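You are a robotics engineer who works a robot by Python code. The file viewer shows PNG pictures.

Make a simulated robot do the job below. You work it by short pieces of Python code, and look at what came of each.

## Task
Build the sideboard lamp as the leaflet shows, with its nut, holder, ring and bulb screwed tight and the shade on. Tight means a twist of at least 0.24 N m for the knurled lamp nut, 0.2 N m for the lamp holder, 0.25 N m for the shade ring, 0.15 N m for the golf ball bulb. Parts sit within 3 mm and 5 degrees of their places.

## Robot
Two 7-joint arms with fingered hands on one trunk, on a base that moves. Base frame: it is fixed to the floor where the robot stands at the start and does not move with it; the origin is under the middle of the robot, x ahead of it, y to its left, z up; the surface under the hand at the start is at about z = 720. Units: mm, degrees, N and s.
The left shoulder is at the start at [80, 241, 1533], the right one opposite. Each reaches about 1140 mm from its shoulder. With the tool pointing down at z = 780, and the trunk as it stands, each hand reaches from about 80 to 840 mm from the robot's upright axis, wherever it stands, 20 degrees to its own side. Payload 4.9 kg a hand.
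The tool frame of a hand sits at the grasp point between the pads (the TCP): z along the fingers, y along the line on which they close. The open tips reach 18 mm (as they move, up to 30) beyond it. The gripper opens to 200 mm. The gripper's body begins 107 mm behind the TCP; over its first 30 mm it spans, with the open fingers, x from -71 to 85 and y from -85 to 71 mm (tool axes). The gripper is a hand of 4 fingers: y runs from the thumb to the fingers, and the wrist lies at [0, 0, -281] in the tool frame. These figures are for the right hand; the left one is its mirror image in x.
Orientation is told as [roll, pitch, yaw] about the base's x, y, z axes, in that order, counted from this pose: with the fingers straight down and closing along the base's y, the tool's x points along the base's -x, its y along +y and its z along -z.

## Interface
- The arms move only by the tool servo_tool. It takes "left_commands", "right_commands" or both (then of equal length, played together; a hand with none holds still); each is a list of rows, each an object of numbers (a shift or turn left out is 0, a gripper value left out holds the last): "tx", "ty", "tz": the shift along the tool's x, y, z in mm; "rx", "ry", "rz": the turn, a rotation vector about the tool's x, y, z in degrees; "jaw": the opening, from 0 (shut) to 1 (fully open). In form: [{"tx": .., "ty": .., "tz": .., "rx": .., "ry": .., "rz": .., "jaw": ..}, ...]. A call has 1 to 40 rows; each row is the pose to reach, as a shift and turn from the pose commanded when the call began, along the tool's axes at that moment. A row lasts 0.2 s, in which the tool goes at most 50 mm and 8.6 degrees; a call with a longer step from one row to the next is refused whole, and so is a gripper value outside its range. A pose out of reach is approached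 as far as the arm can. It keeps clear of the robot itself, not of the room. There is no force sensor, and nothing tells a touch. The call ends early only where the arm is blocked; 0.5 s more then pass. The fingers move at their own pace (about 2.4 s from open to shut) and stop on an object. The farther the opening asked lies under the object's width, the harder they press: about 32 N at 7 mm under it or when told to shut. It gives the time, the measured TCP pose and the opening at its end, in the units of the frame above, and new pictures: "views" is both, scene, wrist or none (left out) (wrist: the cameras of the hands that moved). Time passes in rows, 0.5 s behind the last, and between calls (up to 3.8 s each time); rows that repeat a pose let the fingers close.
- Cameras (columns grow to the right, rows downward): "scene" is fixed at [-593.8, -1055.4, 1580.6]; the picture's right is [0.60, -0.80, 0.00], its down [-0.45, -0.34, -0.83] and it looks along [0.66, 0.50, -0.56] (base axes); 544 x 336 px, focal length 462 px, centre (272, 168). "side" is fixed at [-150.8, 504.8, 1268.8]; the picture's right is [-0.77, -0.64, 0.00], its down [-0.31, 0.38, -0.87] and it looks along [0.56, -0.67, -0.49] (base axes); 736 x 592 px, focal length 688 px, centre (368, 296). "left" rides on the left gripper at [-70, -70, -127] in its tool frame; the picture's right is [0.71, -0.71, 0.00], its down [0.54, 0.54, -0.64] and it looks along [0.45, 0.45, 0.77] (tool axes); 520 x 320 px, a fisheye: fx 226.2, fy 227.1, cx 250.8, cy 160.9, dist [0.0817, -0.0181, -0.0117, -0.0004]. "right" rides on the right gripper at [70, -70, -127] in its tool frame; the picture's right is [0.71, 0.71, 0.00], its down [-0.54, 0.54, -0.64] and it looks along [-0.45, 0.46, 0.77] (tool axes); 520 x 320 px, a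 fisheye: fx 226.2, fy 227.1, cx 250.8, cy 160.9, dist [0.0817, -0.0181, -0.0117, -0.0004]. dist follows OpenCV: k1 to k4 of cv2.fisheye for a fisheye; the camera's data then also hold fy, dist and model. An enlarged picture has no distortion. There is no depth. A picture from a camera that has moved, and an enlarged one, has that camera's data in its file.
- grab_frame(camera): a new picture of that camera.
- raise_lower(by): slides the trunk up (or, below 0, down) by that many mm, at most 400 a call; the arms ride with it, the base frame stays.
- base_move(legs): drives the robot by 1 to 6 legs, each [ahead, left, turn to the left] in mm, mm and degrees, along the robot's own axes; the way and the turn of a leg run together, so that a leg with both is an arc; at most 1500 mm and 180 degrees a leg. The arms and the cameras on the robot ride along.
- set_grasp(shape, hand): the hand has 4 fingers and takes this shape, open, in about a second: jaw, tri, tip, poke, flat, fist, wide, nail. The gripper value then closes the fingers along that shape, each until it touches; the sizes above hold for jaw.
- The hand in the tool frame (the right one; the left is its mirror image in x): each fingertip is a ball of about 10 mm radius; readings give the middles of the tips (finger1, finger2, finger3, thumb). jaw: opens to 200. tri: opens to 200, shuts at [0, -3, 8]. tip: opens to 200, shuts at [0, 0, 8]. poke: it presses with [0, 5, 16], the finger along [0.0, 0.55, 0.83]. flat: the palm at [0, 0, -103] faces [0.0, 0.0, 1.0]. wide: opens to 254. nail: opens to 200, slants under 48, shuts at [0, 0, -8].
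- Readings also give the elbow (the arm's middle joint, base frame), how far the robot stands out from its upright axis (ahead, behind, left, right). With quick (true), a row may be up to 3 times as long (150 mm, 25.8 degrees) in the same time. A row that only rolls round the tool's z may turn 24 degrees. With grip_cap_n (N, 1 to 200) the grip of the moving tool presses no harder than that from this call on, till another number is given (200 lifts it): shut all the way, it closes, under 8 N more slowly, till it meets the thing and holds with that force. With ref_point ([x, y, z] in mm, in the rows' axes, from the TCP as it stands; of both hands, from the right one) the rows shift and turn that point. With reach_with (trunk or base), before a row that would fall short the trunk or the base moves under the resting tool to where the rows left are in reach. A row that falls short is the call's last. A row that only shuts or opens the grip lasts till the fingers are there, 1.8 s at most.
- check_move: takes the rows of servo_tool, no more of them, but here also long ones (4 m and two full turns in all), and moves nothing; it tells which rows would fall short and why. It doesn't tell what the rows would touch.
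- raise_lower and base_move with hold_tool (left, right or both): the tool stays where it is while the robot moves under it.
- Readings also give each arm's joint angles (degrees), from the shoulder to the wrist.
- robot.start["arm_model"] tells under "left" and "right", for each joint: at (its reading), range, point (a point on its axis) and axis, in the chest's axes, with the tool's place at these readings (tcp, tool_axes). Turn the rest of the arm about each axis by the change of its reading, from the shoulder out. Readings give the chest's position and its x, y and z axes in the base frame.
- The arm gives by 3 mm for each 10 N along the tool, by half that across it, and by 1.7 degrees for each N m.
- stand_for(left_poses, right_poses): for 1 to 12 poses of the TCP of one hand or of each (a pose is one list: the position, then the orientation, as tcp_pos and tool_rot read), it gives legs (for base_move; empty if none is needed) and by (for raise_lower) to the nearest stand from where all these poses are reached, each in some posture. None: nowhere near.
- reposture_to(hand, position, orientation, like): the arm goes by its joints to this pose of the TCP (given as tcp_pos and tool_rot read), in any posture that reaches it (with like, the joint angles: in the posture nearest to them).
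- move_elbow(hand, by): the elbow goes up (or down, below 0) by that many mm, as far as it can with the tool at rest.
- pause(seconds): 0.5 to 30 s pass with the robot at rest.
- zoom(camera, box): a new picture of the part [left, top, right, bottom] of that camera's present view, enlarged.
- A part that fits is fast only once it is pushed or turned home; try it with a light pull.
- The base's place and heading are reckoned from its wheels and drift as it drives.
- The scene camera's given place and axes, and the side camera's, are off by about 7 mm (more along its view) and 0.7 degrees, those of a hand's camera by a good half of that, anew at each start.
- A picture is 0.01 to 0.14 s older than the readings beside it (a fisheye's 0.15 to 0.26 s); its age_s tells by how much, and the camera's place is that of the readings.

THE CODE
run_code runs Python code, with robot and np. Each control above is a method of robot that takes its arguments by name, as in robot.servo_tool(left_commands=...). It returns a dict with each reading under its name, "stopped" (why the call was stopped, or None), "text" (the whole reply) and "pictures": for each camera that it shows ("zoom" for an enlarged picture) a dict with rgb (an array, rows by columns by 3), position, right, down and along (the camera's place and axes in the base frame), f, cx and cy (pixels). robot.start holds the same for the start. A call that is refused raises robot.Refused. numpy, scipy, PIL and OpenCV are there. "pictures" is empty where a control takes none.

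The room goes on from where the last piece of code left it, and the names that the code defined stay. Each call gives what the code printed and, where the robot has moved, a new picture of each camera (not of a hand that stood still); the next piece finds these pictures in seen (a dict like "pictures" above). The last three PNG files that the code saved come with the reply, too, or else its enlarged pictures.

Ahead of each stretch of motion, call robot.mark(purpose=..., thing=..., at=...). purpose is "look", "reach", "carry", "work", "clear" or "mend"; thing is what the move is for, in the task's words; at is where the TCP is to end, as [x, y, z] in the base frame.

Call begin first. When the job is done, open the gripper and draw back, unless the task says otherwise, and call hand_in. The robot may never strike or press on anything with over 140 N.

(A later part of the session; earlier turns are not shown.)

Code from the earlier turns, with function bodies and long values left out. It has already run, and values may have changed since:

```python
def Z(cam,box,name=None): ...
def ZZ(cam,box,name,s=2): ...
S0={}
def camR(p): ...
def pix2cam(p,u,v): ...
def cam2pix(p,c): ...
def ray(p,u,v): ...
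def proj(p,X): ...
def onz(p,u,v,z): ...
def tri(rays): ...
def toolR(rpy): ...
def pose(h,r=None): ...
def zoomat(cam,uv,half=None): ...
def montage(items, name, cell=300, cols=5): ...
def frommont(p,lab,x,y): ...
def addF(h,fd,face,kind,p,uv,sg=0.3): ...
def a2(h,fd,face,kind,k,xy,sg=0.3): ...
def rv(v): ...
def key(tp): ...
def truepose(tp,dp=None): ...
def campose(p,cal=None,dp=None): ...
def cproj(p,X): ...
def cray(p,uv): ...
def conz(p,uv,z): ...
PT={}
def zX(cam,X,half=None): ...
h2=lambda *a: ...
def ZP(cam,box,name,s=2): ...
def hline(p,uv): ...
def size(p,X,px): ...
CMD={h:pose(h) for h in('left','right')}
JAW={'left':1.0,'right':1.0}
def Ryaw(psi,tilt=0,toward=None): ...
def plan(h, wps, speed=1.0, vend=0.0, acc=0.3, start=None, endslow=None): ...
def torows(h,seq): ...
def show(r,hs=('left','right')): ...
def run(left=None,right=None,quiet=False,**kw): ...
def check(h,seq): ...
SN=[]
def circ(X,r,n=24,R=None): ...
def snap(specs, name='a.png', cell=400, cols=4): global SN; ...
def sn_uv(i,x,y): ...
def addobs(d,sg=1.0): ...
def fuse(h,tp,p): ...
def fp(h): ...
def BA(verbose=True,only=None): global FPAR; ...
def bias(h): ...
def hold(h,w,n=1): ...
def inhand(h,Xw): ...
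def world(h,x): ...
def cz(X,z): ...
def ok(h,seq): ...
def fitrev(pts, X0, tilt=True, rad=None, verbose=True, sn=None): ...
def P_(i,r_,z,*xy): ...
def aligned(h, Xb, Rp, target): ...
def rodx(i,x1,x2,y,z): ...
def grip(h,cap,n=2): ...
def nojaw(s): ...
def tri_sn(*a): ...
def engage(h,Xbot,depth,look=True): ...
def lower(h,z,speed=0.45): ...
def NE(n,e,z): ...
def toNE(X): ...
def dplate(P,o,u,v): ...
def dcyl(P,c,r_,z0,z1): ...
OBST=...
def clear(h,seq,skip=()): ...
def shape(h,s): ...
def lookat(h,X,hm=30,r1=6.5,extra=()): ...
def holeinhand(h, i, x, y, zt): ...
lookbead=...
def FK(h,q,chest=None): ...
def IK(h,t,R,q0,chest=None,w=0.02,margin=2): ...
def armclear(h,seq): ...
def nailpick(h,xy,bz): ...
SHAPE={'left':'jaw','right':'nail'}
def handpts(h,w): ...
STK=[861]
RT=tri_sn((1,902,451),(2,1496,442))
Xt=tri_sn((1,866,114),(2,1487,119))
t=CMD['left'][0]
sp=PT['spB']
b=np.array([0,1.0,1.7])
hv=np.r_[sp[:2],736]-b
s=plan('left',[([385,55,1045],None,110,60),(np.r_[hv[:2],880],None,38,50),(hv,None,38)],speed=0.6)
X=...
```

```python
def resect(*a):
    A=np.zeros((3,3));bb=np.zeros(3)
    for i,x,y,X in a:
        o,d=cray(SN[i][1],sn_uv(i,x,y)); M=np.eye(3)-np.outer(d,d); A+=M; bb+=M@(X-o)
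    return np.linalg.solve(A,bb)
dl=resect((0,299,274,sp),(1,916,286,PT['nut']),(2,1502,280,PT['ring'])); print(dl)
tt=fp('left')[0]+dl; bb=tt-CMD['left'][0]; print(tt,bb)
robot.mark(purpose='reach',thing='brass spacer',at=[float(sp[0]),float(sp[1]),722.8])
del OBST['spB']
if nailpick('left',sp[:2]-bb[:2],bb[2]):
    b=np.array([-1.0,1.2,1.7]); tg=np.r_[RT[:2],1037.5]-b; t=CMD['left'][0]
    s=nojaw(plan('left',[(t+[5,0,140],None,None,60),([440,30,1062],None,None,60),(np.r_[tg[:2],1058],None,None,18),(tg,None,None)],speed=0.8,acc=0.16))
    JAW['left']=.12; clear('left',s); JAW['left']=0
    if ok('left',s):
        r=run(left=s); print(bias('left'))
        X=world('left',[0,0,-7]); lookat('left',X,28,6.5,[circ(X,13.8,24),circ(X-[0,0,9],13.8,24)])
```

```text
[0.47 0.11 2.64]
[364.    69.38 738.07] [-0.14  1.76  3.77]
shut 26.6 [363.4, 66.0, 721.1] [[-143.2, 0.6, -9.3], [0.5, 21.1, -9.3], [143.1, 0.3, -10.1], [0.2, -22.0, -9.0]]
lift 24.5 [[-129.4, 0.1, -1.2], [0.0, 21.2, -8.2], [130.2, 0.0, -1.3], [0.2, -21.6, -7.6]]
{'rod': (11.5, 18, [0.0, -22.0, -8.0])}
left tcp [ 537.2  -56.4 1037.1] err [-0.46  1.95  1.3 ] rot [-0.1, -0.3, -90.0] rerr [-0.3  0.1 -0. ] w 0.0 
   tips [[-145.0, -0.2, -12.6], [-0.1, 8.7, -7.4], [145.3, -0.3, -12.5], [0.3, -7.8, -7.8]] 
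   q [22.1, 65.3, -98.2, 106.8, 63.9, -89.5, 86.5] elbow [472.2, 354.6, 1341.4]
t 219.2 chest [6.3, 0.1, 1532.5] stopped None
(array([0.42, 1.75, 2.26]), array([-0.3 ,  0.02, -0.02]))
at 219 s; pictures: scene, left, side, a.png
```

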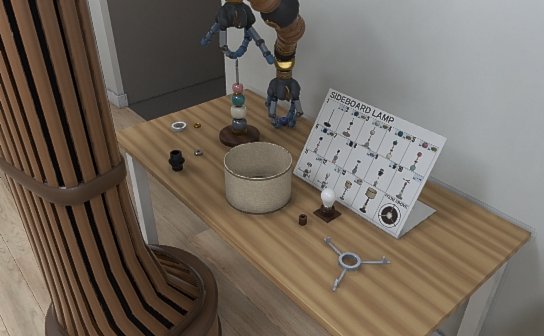

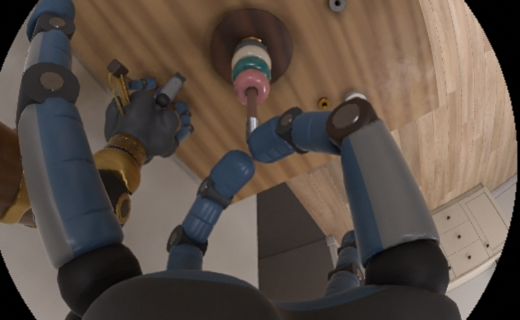

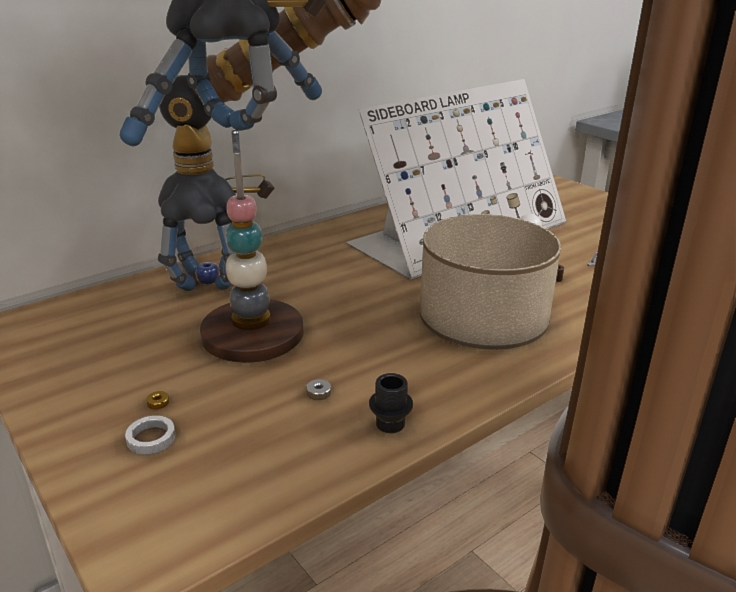

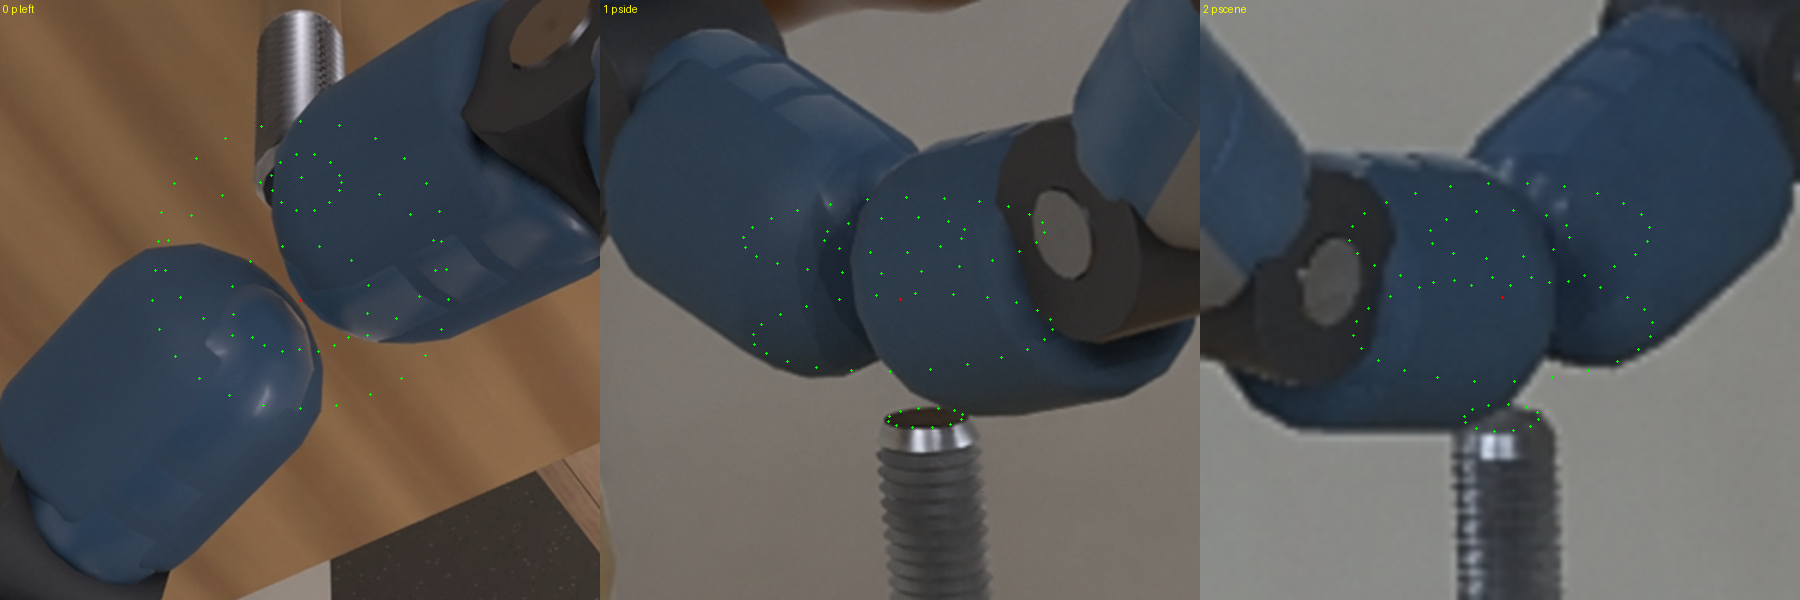

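```python
X=conz(S0['side'],(157.5,397),729)
snap([('side','sp',X,25,[circ(X,6.5,12)]),('scene','sp',X,25,[circ(X,6.5,12)]),('left','sp',X,25,[circ(X,6.5,12)]),('side','ring',PT['ring'],40,[circ(PT['ring'],28,24)])],cell=450)
```

```text
at 219 s; pictures: a.png
```

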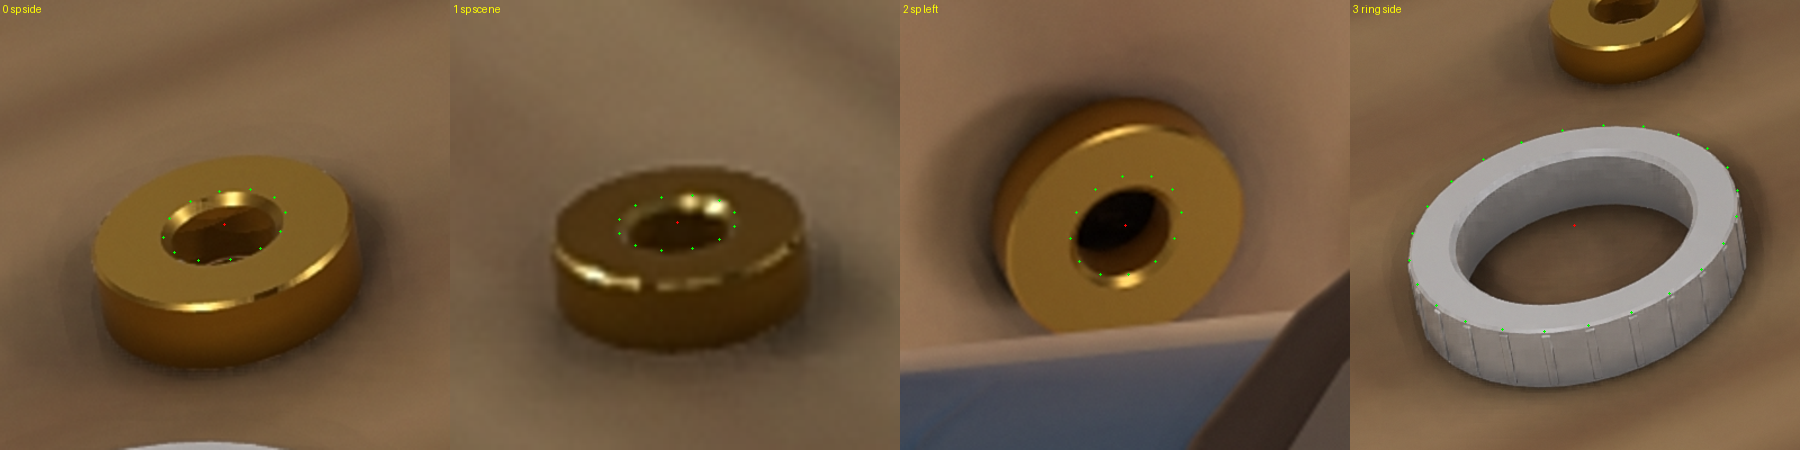

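```python
sp=tri_sn((0,222,228),(1,678,223)); PT['spB2']=sp
for ps in (-120,-105,-90,-75,-60,-45,-30,-135,-150,-165):
    print(ps,end=' '); clear('left',[(np.r_[sp[:2],723],Ryaw(ps),0.19)])
```

```text
tri [505.16 132.53 728.69] [0.1, 0.1]
-120 {'base': (35.2, 0, [-145.0, 0.0, -11.0]), 'ring': (-11.0, 0, [0.0, -55.0, -12.0])}
-105 {'base': (-2.0, 0, [-145.0, 0.0, -11.0]), 'ring': (-9.2, 0, [0.0, -55.0, -12.0])}
-90 {'rod': (38.7, 0, [-145.0, 0.0, -11.0]), 'base': (-11.0, 0, [-145.0, 0.0, -11.0]), 'ring': (4.7, 0, [0.0, -55.0, -12.0]), 'stack': (14.7, 0, [-145.0, 0.0, -11.0])}
-75 {'rod': (34.0, 0, [-145.0, 0.0, -11.0]), 'base': (-11.0, 0, [-145.0, 0.0, -11.0]), 'ring': (18.6, 0, [0.0, -36.0, -9.0]), 'stack': (10.0, 0, [-145.0, 0.0, -11.0])}
-60 {'base': (-10.9, 0, [-145.0, 0.0, -11.0]), 'ring': (26.9, 0, [0.0, -29.0, -8.0]), 'stack': (36.1, 0, [-145.0, 0.0, -11.0])}
-45 {'base': (25.4, 0, [-145.0, 0.0, -11.0]), 'ring': (22.3, 0, [128.0, 0.0, -30.0])}
-30 {'ring': (24.6, 0, [121.0, 0.0, -38.0])}
-135 {'nut': (34.9, 0, [-145.0, 0.0, -11.0]), 'ring': (-11.0, 0, [0.0, -42.0, -10.0])}
-150 {'base': (37.6, 0, [0.0, 82.0, -50.0]), 'ring': (-11.0, 0, [0.0, -55.0, -12.0])}
-165 {'base': (30.9, 0, [0.0, 82.0, -50.0]), 'ring': (-2.9, 0, [0.0, -55.0, -12.0])}
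at 219 s; pictures: none, as the robot has not moved
```

```python
b=np.array([0.3,1.3,2.2]); hv=np.r_[sp[:2],736]-b; t=CMD['left'][0]
s=plan('left',[(t+[-3,20,20],None,20,12),([508,120,1045],Ryaw(-45),38,60),(np.r_[hv[:2],900],Ryaw(-35),38,50),(hv,None,38)],speed=0.85)
clear('left',s); armclear('left',s); print(len(s))
robot.mark(purpose='mend',thing='brass spacer',at=hv.round(1).tolist())
if ok('left',s):
    r=run(left=s); print(bias('left'),inhand('left',sp))
    snap([('left','sp',sp,22,[circ(sp,6.5,12)]),('left','ring',PT['ring'],35,[circ(PT['ring'],28,24)]),('side','sp',sp,45,[circ(sp,6.5,12),[world('left',[0,28.8,-8]),world('left',[0,-28.8,-8])]]),('scene','sp',sp,45,[circ(sp,6.5,12),[world('left',[0,28.8,-8]),world('left',[0,-28.8,-8])]])],cell=450)
```

```text
{'rod': (14.8, 0, [0.0, -20.0, -8.0]), 'ring': (29.7, 18, [128.0, 0.0, -30.0])}
arm {} [  49.37   43.65 -119.     87.43   40.45  -68.49  115.71]
19
left tcp [503.  133.3 735.1] err [-1.86  2.07  1.3 ] rot [-0.2, 0.0, -34.9] rerr [-0.16  0.11  0.1 ] w 38.0 
   tips [[-145.9, -0.4, -13.7], [-0.3, 28.9, -7.5], [145.3, -0.3, -12.5], [-0.1, -28.8, -7.2]] 
   q [51.0, 43.5, -119.7, 88.8, 39.7, -68.9, 115.8] elbow [291.4, 445.9, 1193.8]
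t 223.3 chest [7.2, 1.1, 1532.2] stopped None
(array([-2.01,  1.19,  1.01]), array([-0.19,  0.13,  0.14])) [-1.83  1.44  6.11]
at 223 s; pictures: scene, left, side, a.png
```

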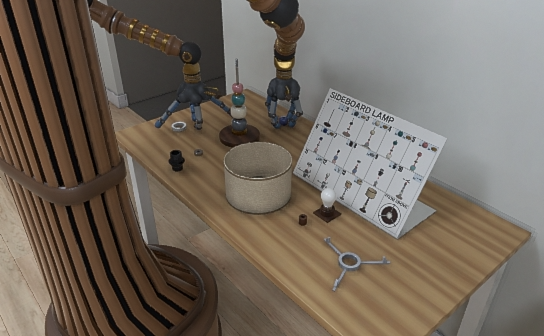

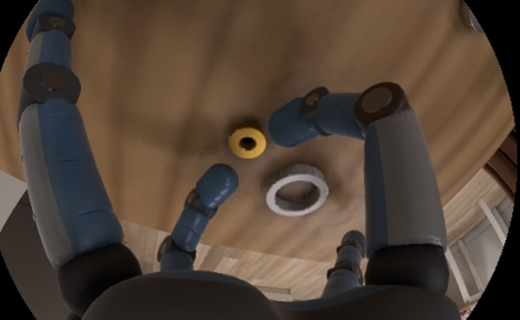

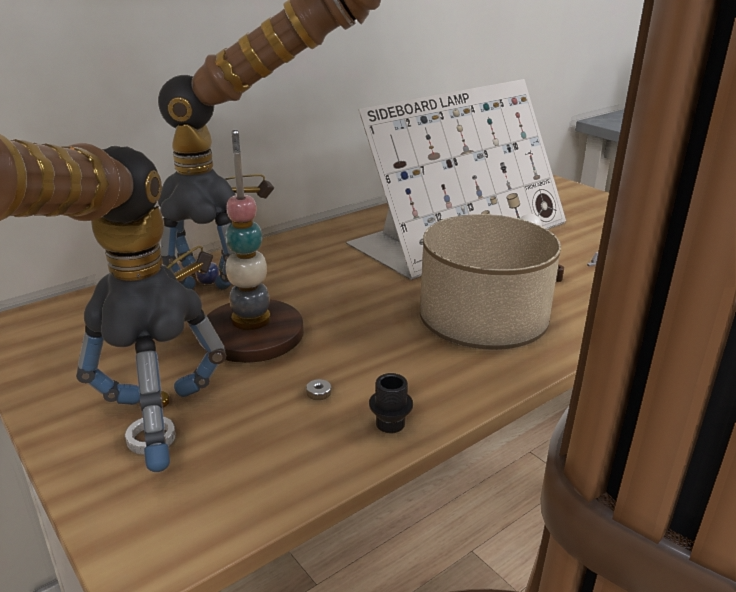

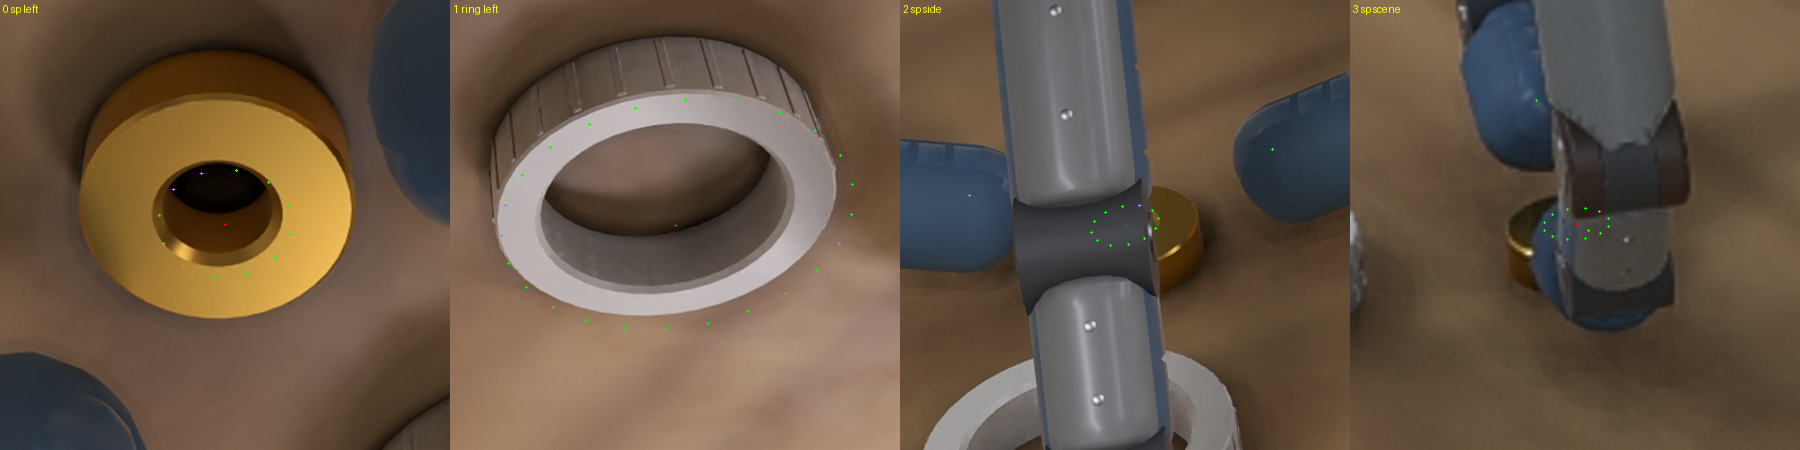

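```python
x=holeinhand('left',0,217.5,213.5,6.9); print(x)
t,R=CMD['left']; d=R@np.r_[x[:2],0]; t=np.r_[t[:2]+d[:2],720.2]
robot.mark(purpose='mend',thing='brass spacer',at=[float(sp[0]),float(sp[1]),722.8])
r=run(left=plan('left',[(t+[0,0,8],None,38,4),(t,None,38)],speed=0.2)); print(bias('left'),inhand('left',sp))
snap([('left','sp',sp,22,[circ(sp,6.5,12)]),('left','ring',PT['ring'],35,[circ(PT['ring'],28,24)]),('side','sp',sp,45,[circ(sp,6.5,12),[world('left',[0,28.8,-8]),world('left',[0,-28.8,-8])]])],cell=500)
```

```text
[-2.93  1.41  6.9 ]
left tcp [506.3 130.8 722.2] err [-1.76  0.1   2.  ] rot [-0.3, -0.1, -34.9] rerr [-0.3   0.09  0.1 ] w 38.2 
   tips [[-145.9, -0.4, -13.7], [-0.3, 28.9, -7.5], [145.3, -0.3, -12.5], [-0.2, -28.5, -8.7]] 
   q [50.2, 42.6, -119.2, 86.3, 39.6, -67.5, 114.8] elbow [292.1, 436.8, 1192.6]
t 224.8 chest [7.2, 1.0, 1532.2] stopped None
(array([-1.33,  0.93,  1.69]), array([-0.32,  0.06,  0.07])) [ 1.79 -0.2  -6.81]
at 225 s; pictures: scene, left, side, a.png
```

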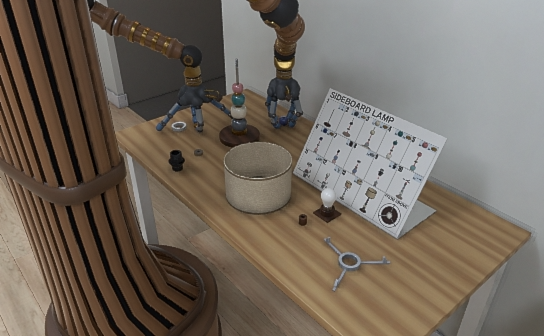

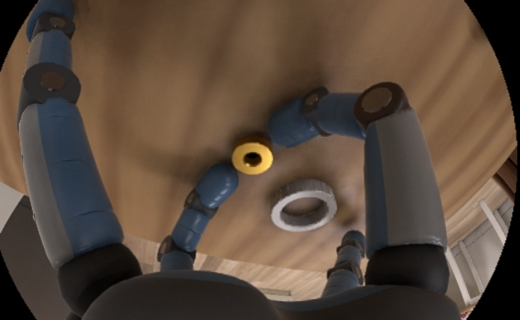

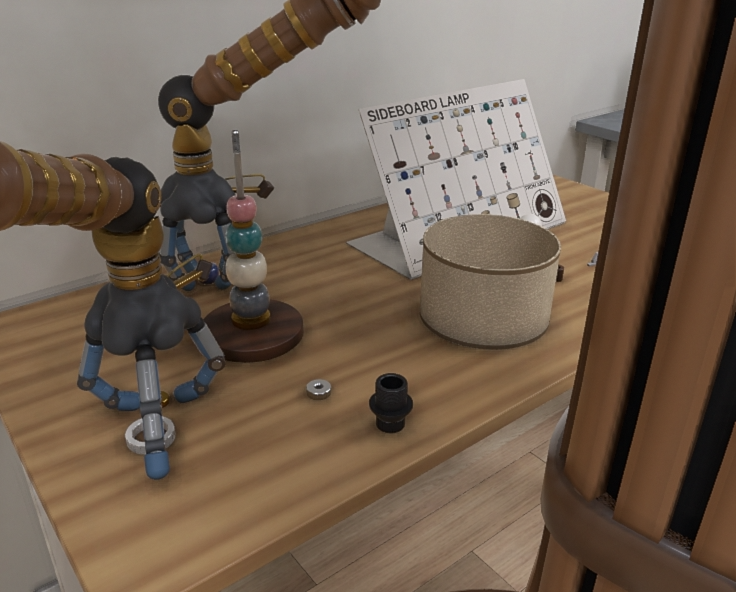

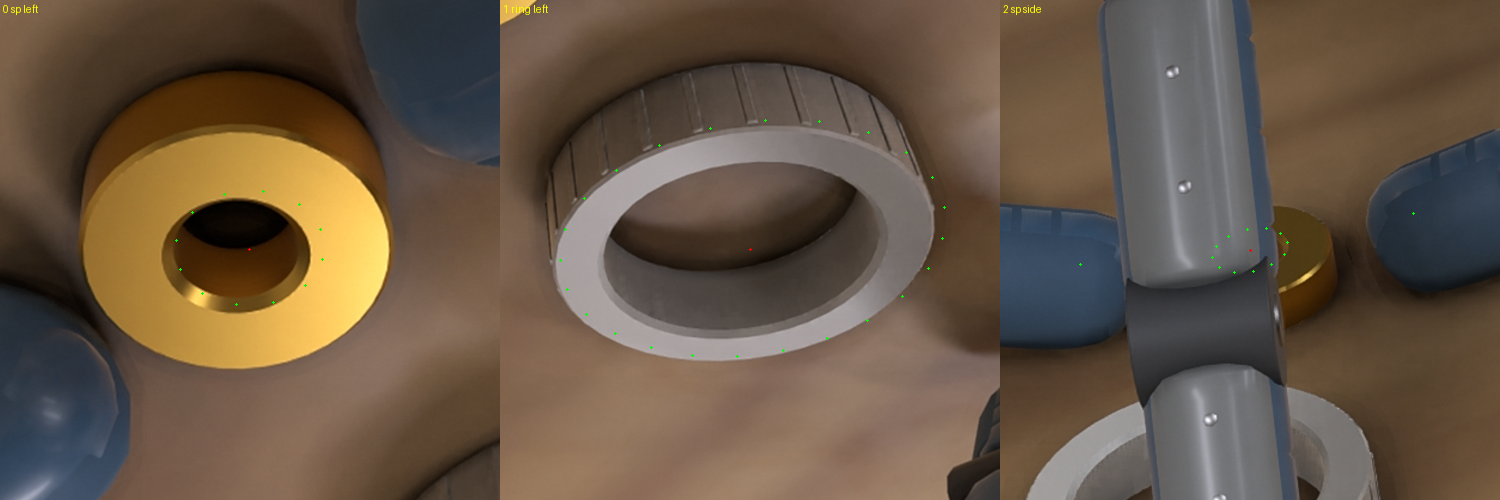

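```python
t,R=CMD['left']; t=t+R@np.array([1.0,0.7,0]); t[2]=720.0
r=run(left=[(t,R,38/200)]+[(t,R,0)]*6,grip_cap_n=5)
robot.mark(purpose='carry',thing='brass spacer',at=[537,-57,1037])
r=run(left=[(t+[0,0,dz],R,None) for dz in (4,11,19,27)]); print(bias('left'))
X=world('left',[0,0,-7])
snap([('left','sp',X,28,[circ(X,6.5)]),('side','sp',X,40,[circ(X,6.5,12)]),('scene','sp',X,40,[circ(X,6.5,12)])],cell=500)
print(holeinhand('left',0,250,250,-7))
```

```text
left tcp [505.3 132.5 723.4] err [-2.34  0.66  3.4 ] rot [-0.3, 0.0, -34.9] rerr [-0.25  0.17  0.1 ] w 24.1 
   tips [[-134.3, 0.8, -5.6], [-0.7, 21.0, -9.3], [136.2, 0.2, -5.5], [0.0, -19.7, -9.1]] 
   q [49.8, 43.2, -119.5, 86.3, 40.2, -67.2, 115.2] elbow [294.9, 439.5, 1191.9]
t 226.7 chest [6.7, 0.9, 1532.1] stopped None
left tcp [507.8 132.1 747.7] err [0.16 0.26 0.7 ] rot [-0.3, -0.1, -34.9] rerr [-0.3   0.09  0.1 ] w 24.1 
   tips [[-121.2, -0.2, 4.3], [-0.7, 21.0, -9.3], [121.9, -0.5, 4.4], [0.0, -19.7, -9.1]] 
   q [51.2, 44.3, -119.2, 90.3, 40.4, -70.1, 116.0] elbow [297.8, 452.8, 1201.0]
t 228.1 chest [7.4, 1.1, 1532.0] stopped None
(array([-0.07,  0.43,  0.78]), array([-0.28,  0.09,  0.1 ]))
[-0.05  0.04 -7.  ]
at 228 s; pictures: scene, left, side, a.png
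```

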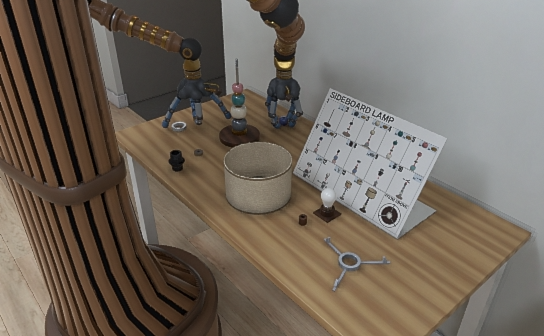

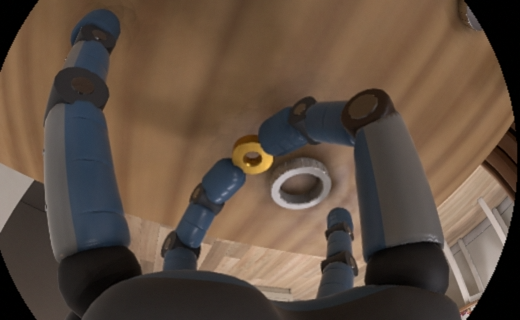

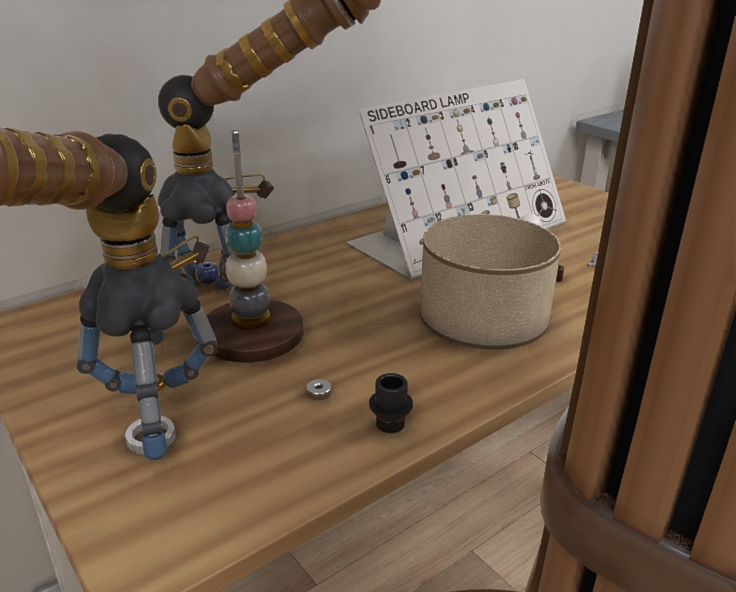

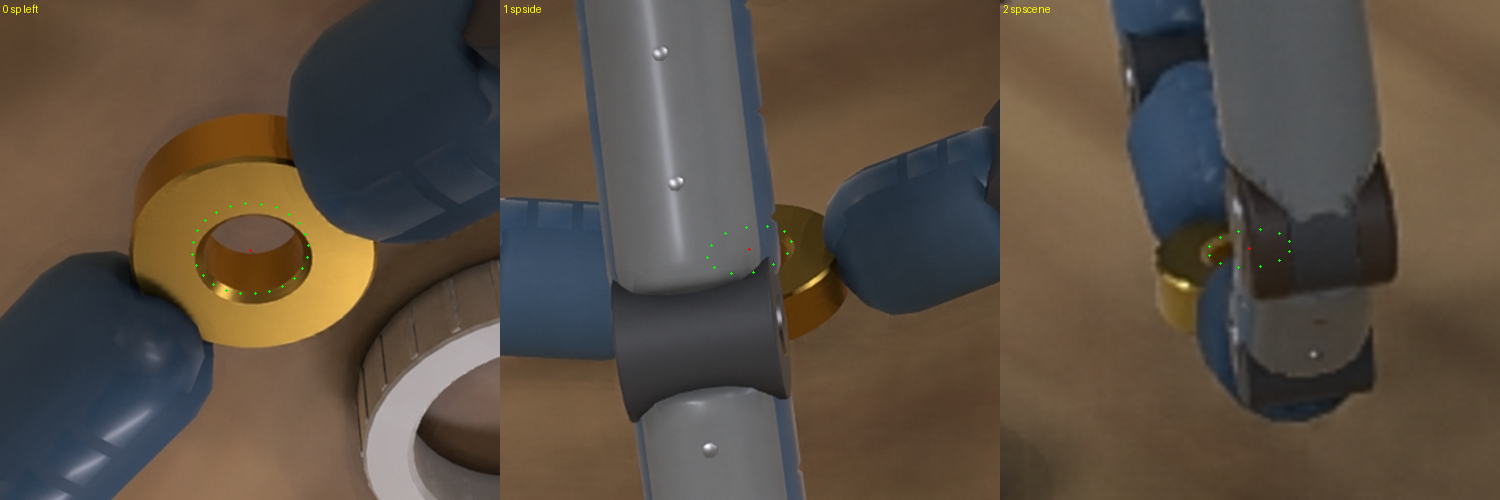

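```python
b=np.array([0,1.5,2.0]); tg=np.r_[RT[:2]-[0,0.8],1037.5]-b; t=CMD['left'][0]
s=nojaw(plan('left',[(t+[0,0,140],Ryaw(-40),None,60),([510,110,1064],Ryaw(-68),None,50),(np.r_[tg[:2],1058],Ryaw(-90),None,18),(tg,None,None)],speed=0.65,acc=0.12))
JAW['left']=.12; clear('left',s); JAW['left']=0
if ok('left',s):
    r=run(left=s); print(bias('left'))
    X=world('left',[0.8,0,-7]); lookat('left',X,28,6.5,[circ(X,13.8,24),circ(X-[0,0,9],13.8,24)])
```

```text
{'rod': (12.1, 22, [0.0, 22.0, -8.0])}
left tcp [ 534.9  -57.8 1035.9] err [-1.76  1.65  0.4 ] rot [0.1, -0.2, -89.9] rerr [-0.2 -0.1  0.1] w 23.9 
   tips [[-121.2, -0.2, 4.3], [-0.7, 21.0, -9.3], [121.0, 0.3, 3.9], [0.0, -19.7, -9.1]] 
   q [21.8, 66.4, -99.3, 106.9, 64.4, -88.3, 87.6] elbow [473.8, 354.5, 1348.8]
t 233.0 chest [7.9, -0.6, 1533.6] stopped None
(array([-1.3 ,  2.54,  0.72]), array([-0.19, -0.07,  0.1 ]))
at 233 s; pictures: scene, left, side, a.png
```

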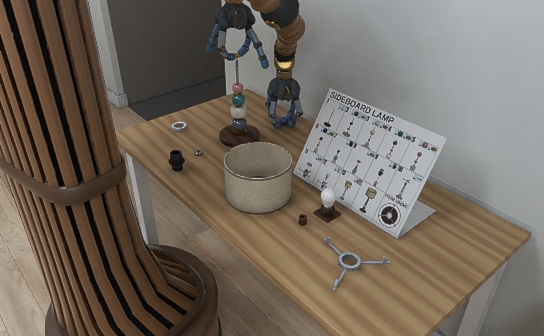

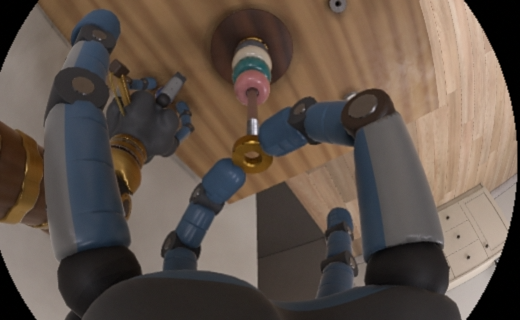

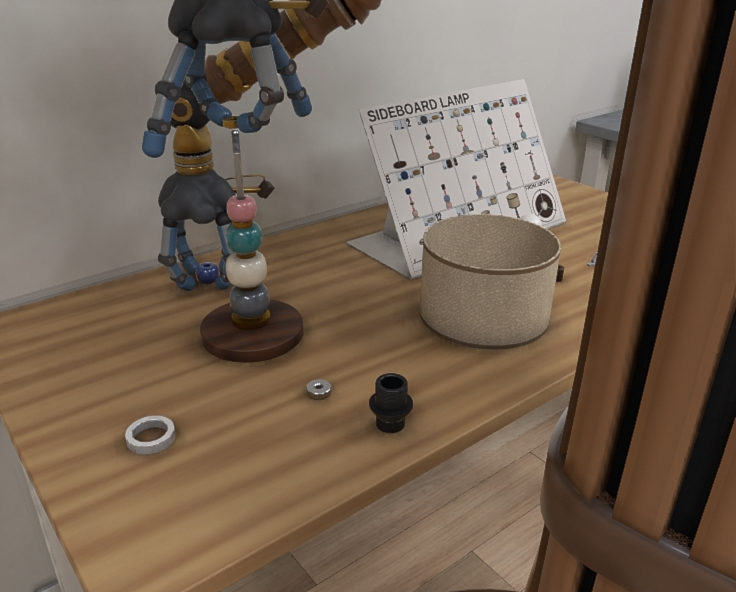

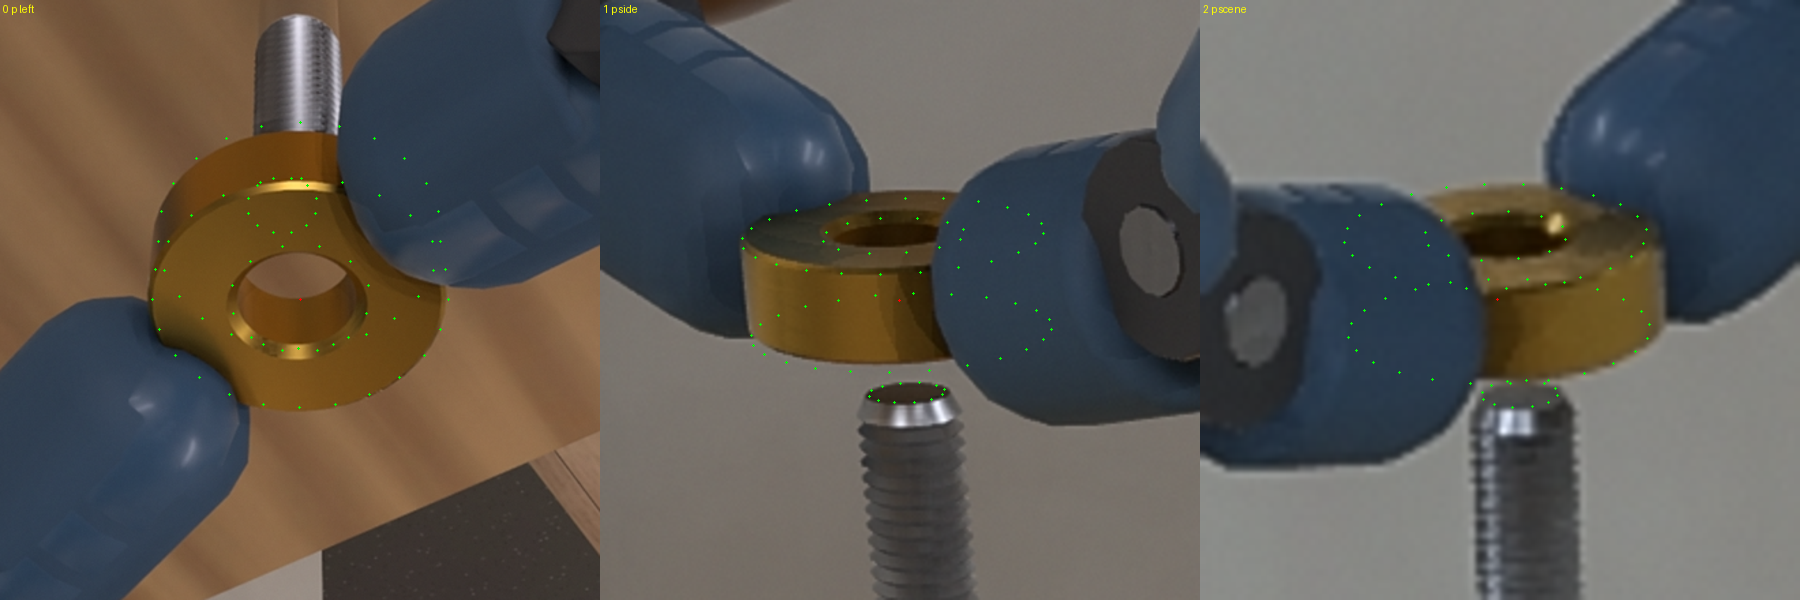

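```python
RT=tri_sn((1,908,392),(2,1521,393))
Xt=tri_sn((1,890,228),(2,1508,231))
engage('left',Xt-[0,0,9],15)
X=RT+[0,0,9-15]; lookat('left',X,28,6.5,[circ(X,13.8,24),circ(X-[0,0,9],13.8,24)])
```

```text
tri [ 536.7   -57.26 1028.17] [0.0, 0.0]
tri [ 536.44  -56.68 1043.58] [0.1, 0.1]
shift [ 0.25 -0.58 -6.41]
left tcp [ 535.8  -58.3 1014.6] err [-1.12  1.72  0.51] rot [0.1, -0.3, -89.9] rerr [-0.3 -0.1  0.1] w 23.9 
   tips [[-121.2, -0.2, 4.3], [-0.7, 21.0, -9.3], [121.0, 0.3, 3.9], [0.0, -19.7, -9.1]] 
   q [21.8, 65.0, -100.6, 105.5, 62.7, -87.0, 86.8] elbow [467.6, 351.7, 1336.0]
t 234.7 chest [7.9, -0.8, 1533.6] stopped None
(array([-0.56,  2.47,  0.68]), array([-0.29, -0.08,  0.12]))
at 235 s; pictures: scene, left, side, a.png
```

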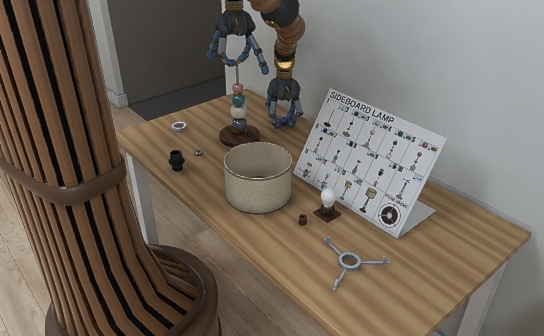

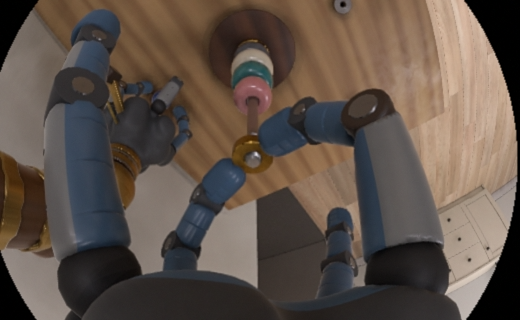

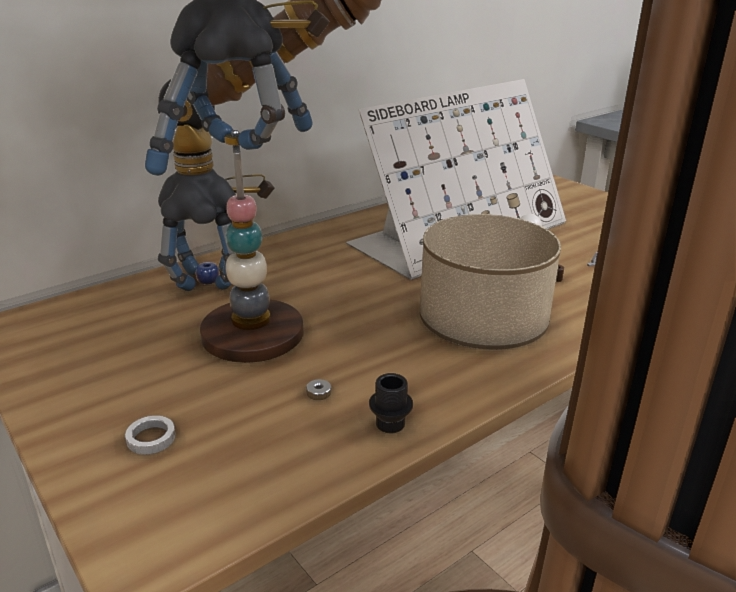

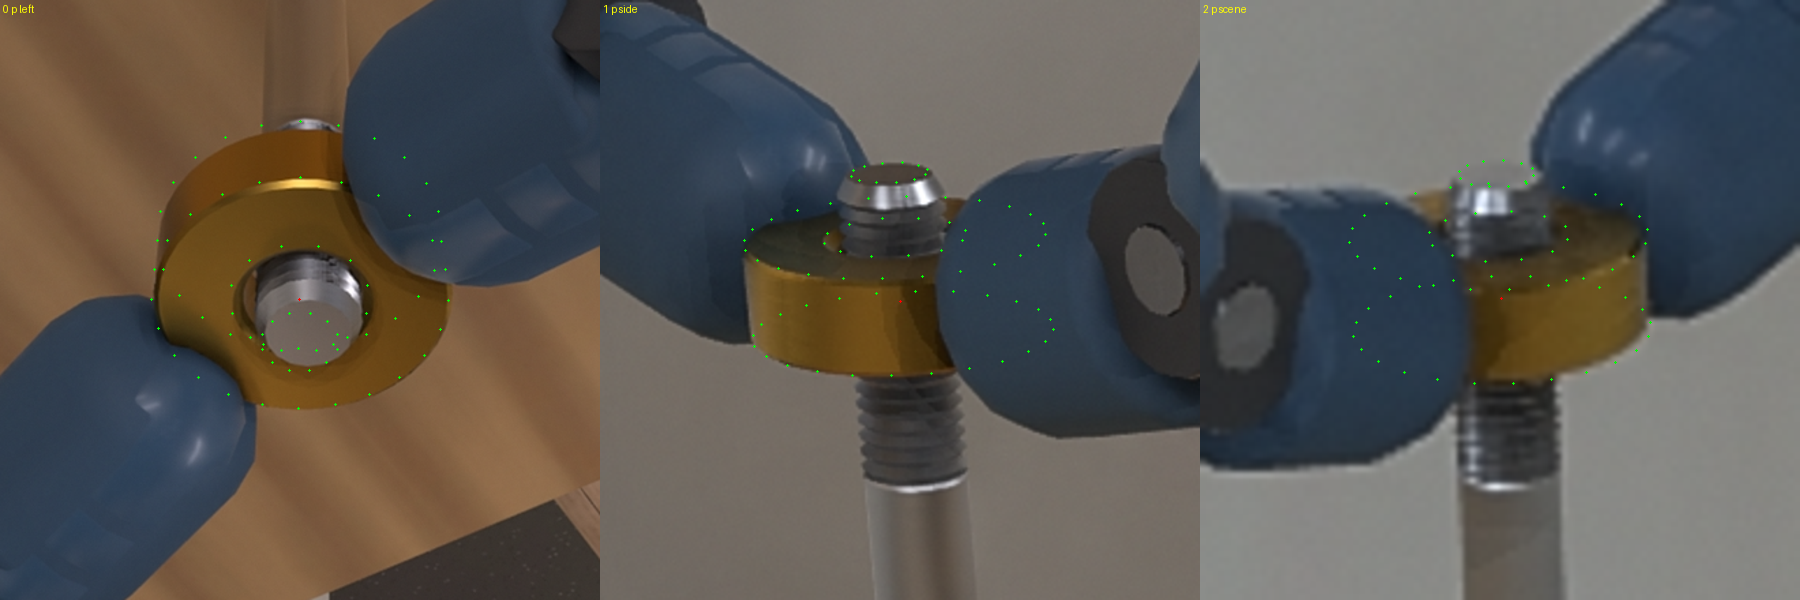

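```python
robot.mark(purpose='carry',thing='brass spacer',at=[537,-57,941])
r=run(left=lower('left',940.5)); STK[0]=947
robot.mark(purpose='clear',thing='brass spacer',at=[537,-57,1055])
r=run(left=hold('left',42),quiet=True)
c=PT['nut']; b=np.array([-0.3,1.5,2.5]); hv=np.r_[c[:2],738]-b; t=CMD['left'][0]
s=plan('left',[(np.r_[t[:2],1054],None,42,20),([385,-20,1045],Ryaw(-112),42,60),(np.r_[hv[:2],880],Ryaw(-120),42,50),(hv,None,42)],speed=0.9)
clear('left',s,skip=['nut']); armclear('left',s); print(len(s))
robot.mark(purpose='reach',thing='knurled lamp nut',at=hv.round(1).tolist())
if ok('left',s):
    r=run(left=s); print(bias('left'),inhand('left',c))
    X=np.r_[RT[:2],946.5]
    snap([('left','nut',c,30,[circ(c,6.3,12)]),('side','nut',c,45,[circ(c,6.3,12)]),('scene','on',X-[0,0,25],55,[circ(X,6.5,12)])],cell=450)
```

```text
left tcp [536.7 -58.6 942.2] err [-0.22  1.42  1.7 ] rot [0.1, -0.2, -89.9] rerr [-0.2 -0.1  0.1] w 23.9 
   tips [[-121.2, -0.2, 4.3], [-0.7, 21.0, -9.3], [121.0, 0.3, 3.9], [0.0, -19.7, -9.1]] 
   q [21.1, 61.1, -105.1, 99.2, 58.3, -81.2, 84.6] elbow [453.4, 340.7, 1308.5]
t 236.6 chest [7.9, -0.8, 1534.1] stopped None
{'rod': (14.9, 0, [0.0, -31.0, -8.0]), 'base': (32.9, 16, [0.0, 75.0, -43.0]), 'holder': (26.0, 16, [0.0, -76.0, -47.0]), 'ring': (35.8, 16, [145.0, 0.0, -11.0]), 'stack': (-1.1, 0, [0.0, -31.0, -8.0])}
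arm {} [  21.93   50.59 -130.59   94.68   41.05  -63.31   70.16]
17
left tcp [361.2 -17.9 735.6] err [-1.02  0.25  0.1 ] rot [0.2, -0.2, -119.7] rerr [-0.27 -0.07  0.3 ] w 41.2 
   tips [[-146.3, -0.7, -13.1], [-0.3, 29.8, -8.4], [143.5, -0.3, -11.1], [0.2, -30.9, -7.5]] 
   q [23.3, 50.3, -130.8, 96.0, 39.9, -64.1, 70.4] elbow [392.8, 341.3, 1223.5]
t 242.0 chest [6.4, 0.0, 1532.3] stopped None
(array([-0.55,  0.47,  0.78]), array([-0.26, -0.1 ,  0.23])) [ 1.04 -0.31  5.57]
at 242 s; pictures: scene, left, side, a.png
```

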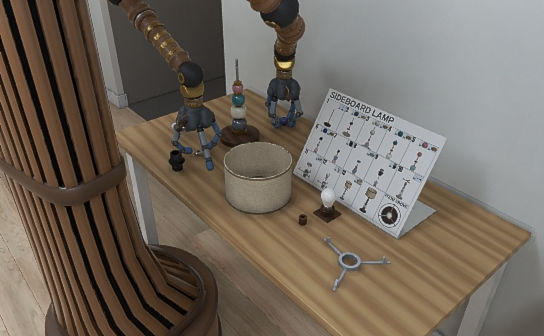

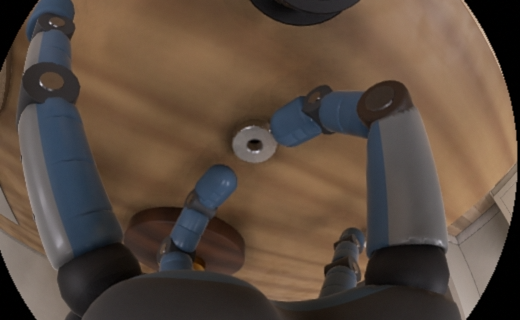

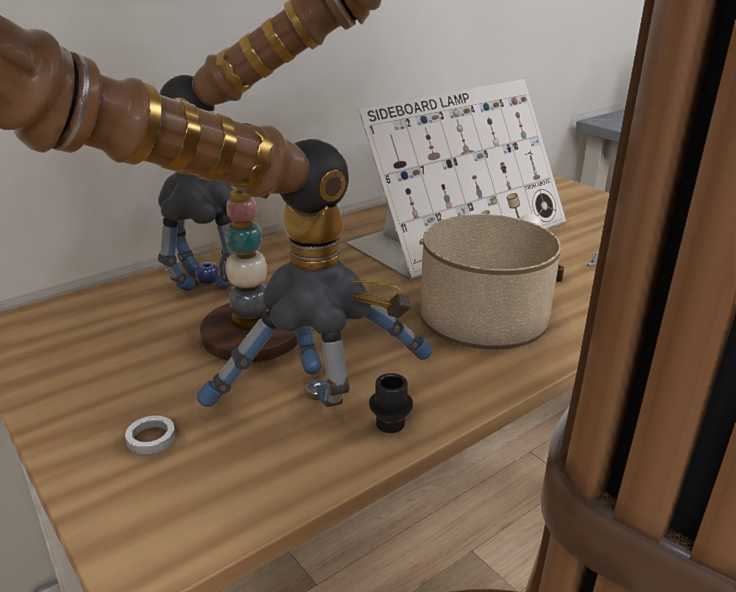

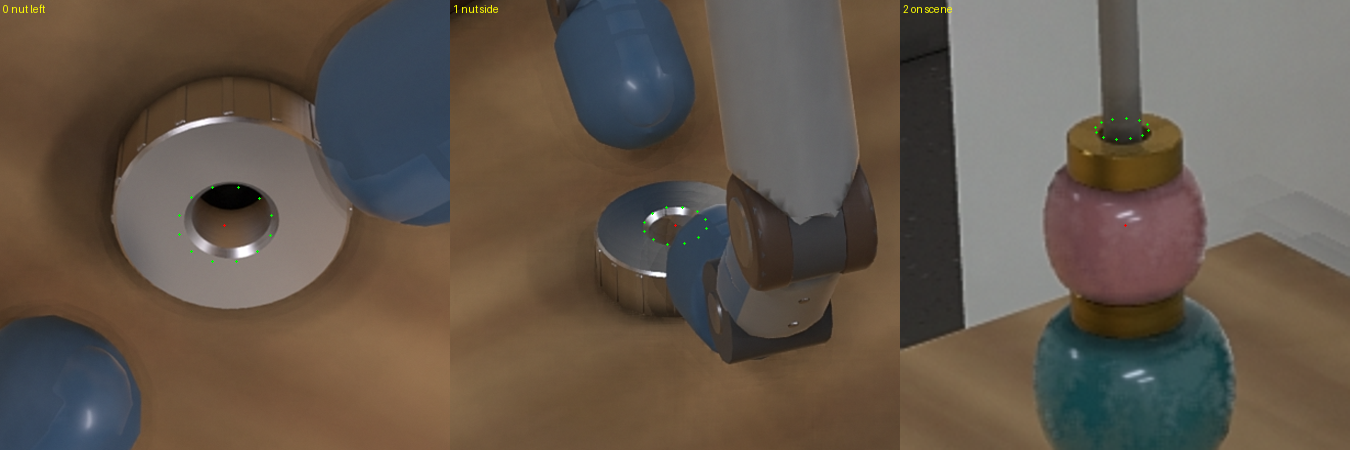

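```python
robot.mark(purpose='reach',thing='blue bead',at=CMD['right'][0].round(1).tolist())
t,R=CMD['right']; t=t+[1.2,-1.0,0]
r=run(right=[(t,R,56/200),(t,R,0),(t,R,0),(t,R,0)],grip_cap_n=12); del OBST['blue']
b=np.array([-1.5,2.3,1.8]); tg=np.r_[RT[:2],1028+22+7]-b
robot.mark(purpose='carry',thing='blue bead',at=tg.round(1).tolist())
s=nojaw(plan('right',[(t+[-10,0,170],None,None,70),([660,-105,1078],None,None,60),(np.r_[tg[:2],1074],None,None,17),(tg,None,None)],speed=0.85,acc=0.2))
JAW['right']=35/200; clear('right',s); JAW['right']=0
if ok('right',s):
    r=run(right=s); print(bias('right'))
    X=world('right',[0,0,-7.6]); lookbead('right',X,29.6,19.5,34)
```

```text
right tcp [ 726.4 -125.8  742.3] err [-0.91  0.67  1.5 ] rot [0.0, 0.0, 0.1] rerr [0.  0.  0.1] w 36.4 
   tips [[28.1, 0.4, 8.7], [-0.4, 26.5, 8.1], [-26.1, 0.1, 8.5], [0.4, -27.0, 8.3]] 
   q [17.1, 53.4, -101.4, 45.4, 68.1, -57.7, -51.5] elbow [427.7, -308.0, 1259.5]
t 244.1 chest [6.5, 0.1, 1532.3] stopped None
{'wall': (37.8, 0, [-70.0, 0.0, -48.0]), 'rod': (16.9, 17, [0.0, 28.0, 8.0])}
right tcp [ 536.9  -58.5 1055.4] err [-1.3   1.06  0.2 ] rot [0.0, 0.0, 0.1] rerr [0.  0.  0.1] w 35.7 
   tips [[28.1, -1.2, 7.5], [-0.1, 25.9, 7.6], [-26.1, 0.1, 8.5], [0.4, -27.0, 8.3]] 
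   q [37.2, 69.7, -103.0, 116.3, 65.9, -88.0, -8.1] elbow [437.1, -458.7, 1368.7]
t 248.8 chest [6.4, -0.8, 1534.7] stopped None
(array([-1.48,  0.8 ,  1.3 ]), array([-0.03,  0.05,  0.05]))
at 249 s; pictures: scene, right, side, a.png
```

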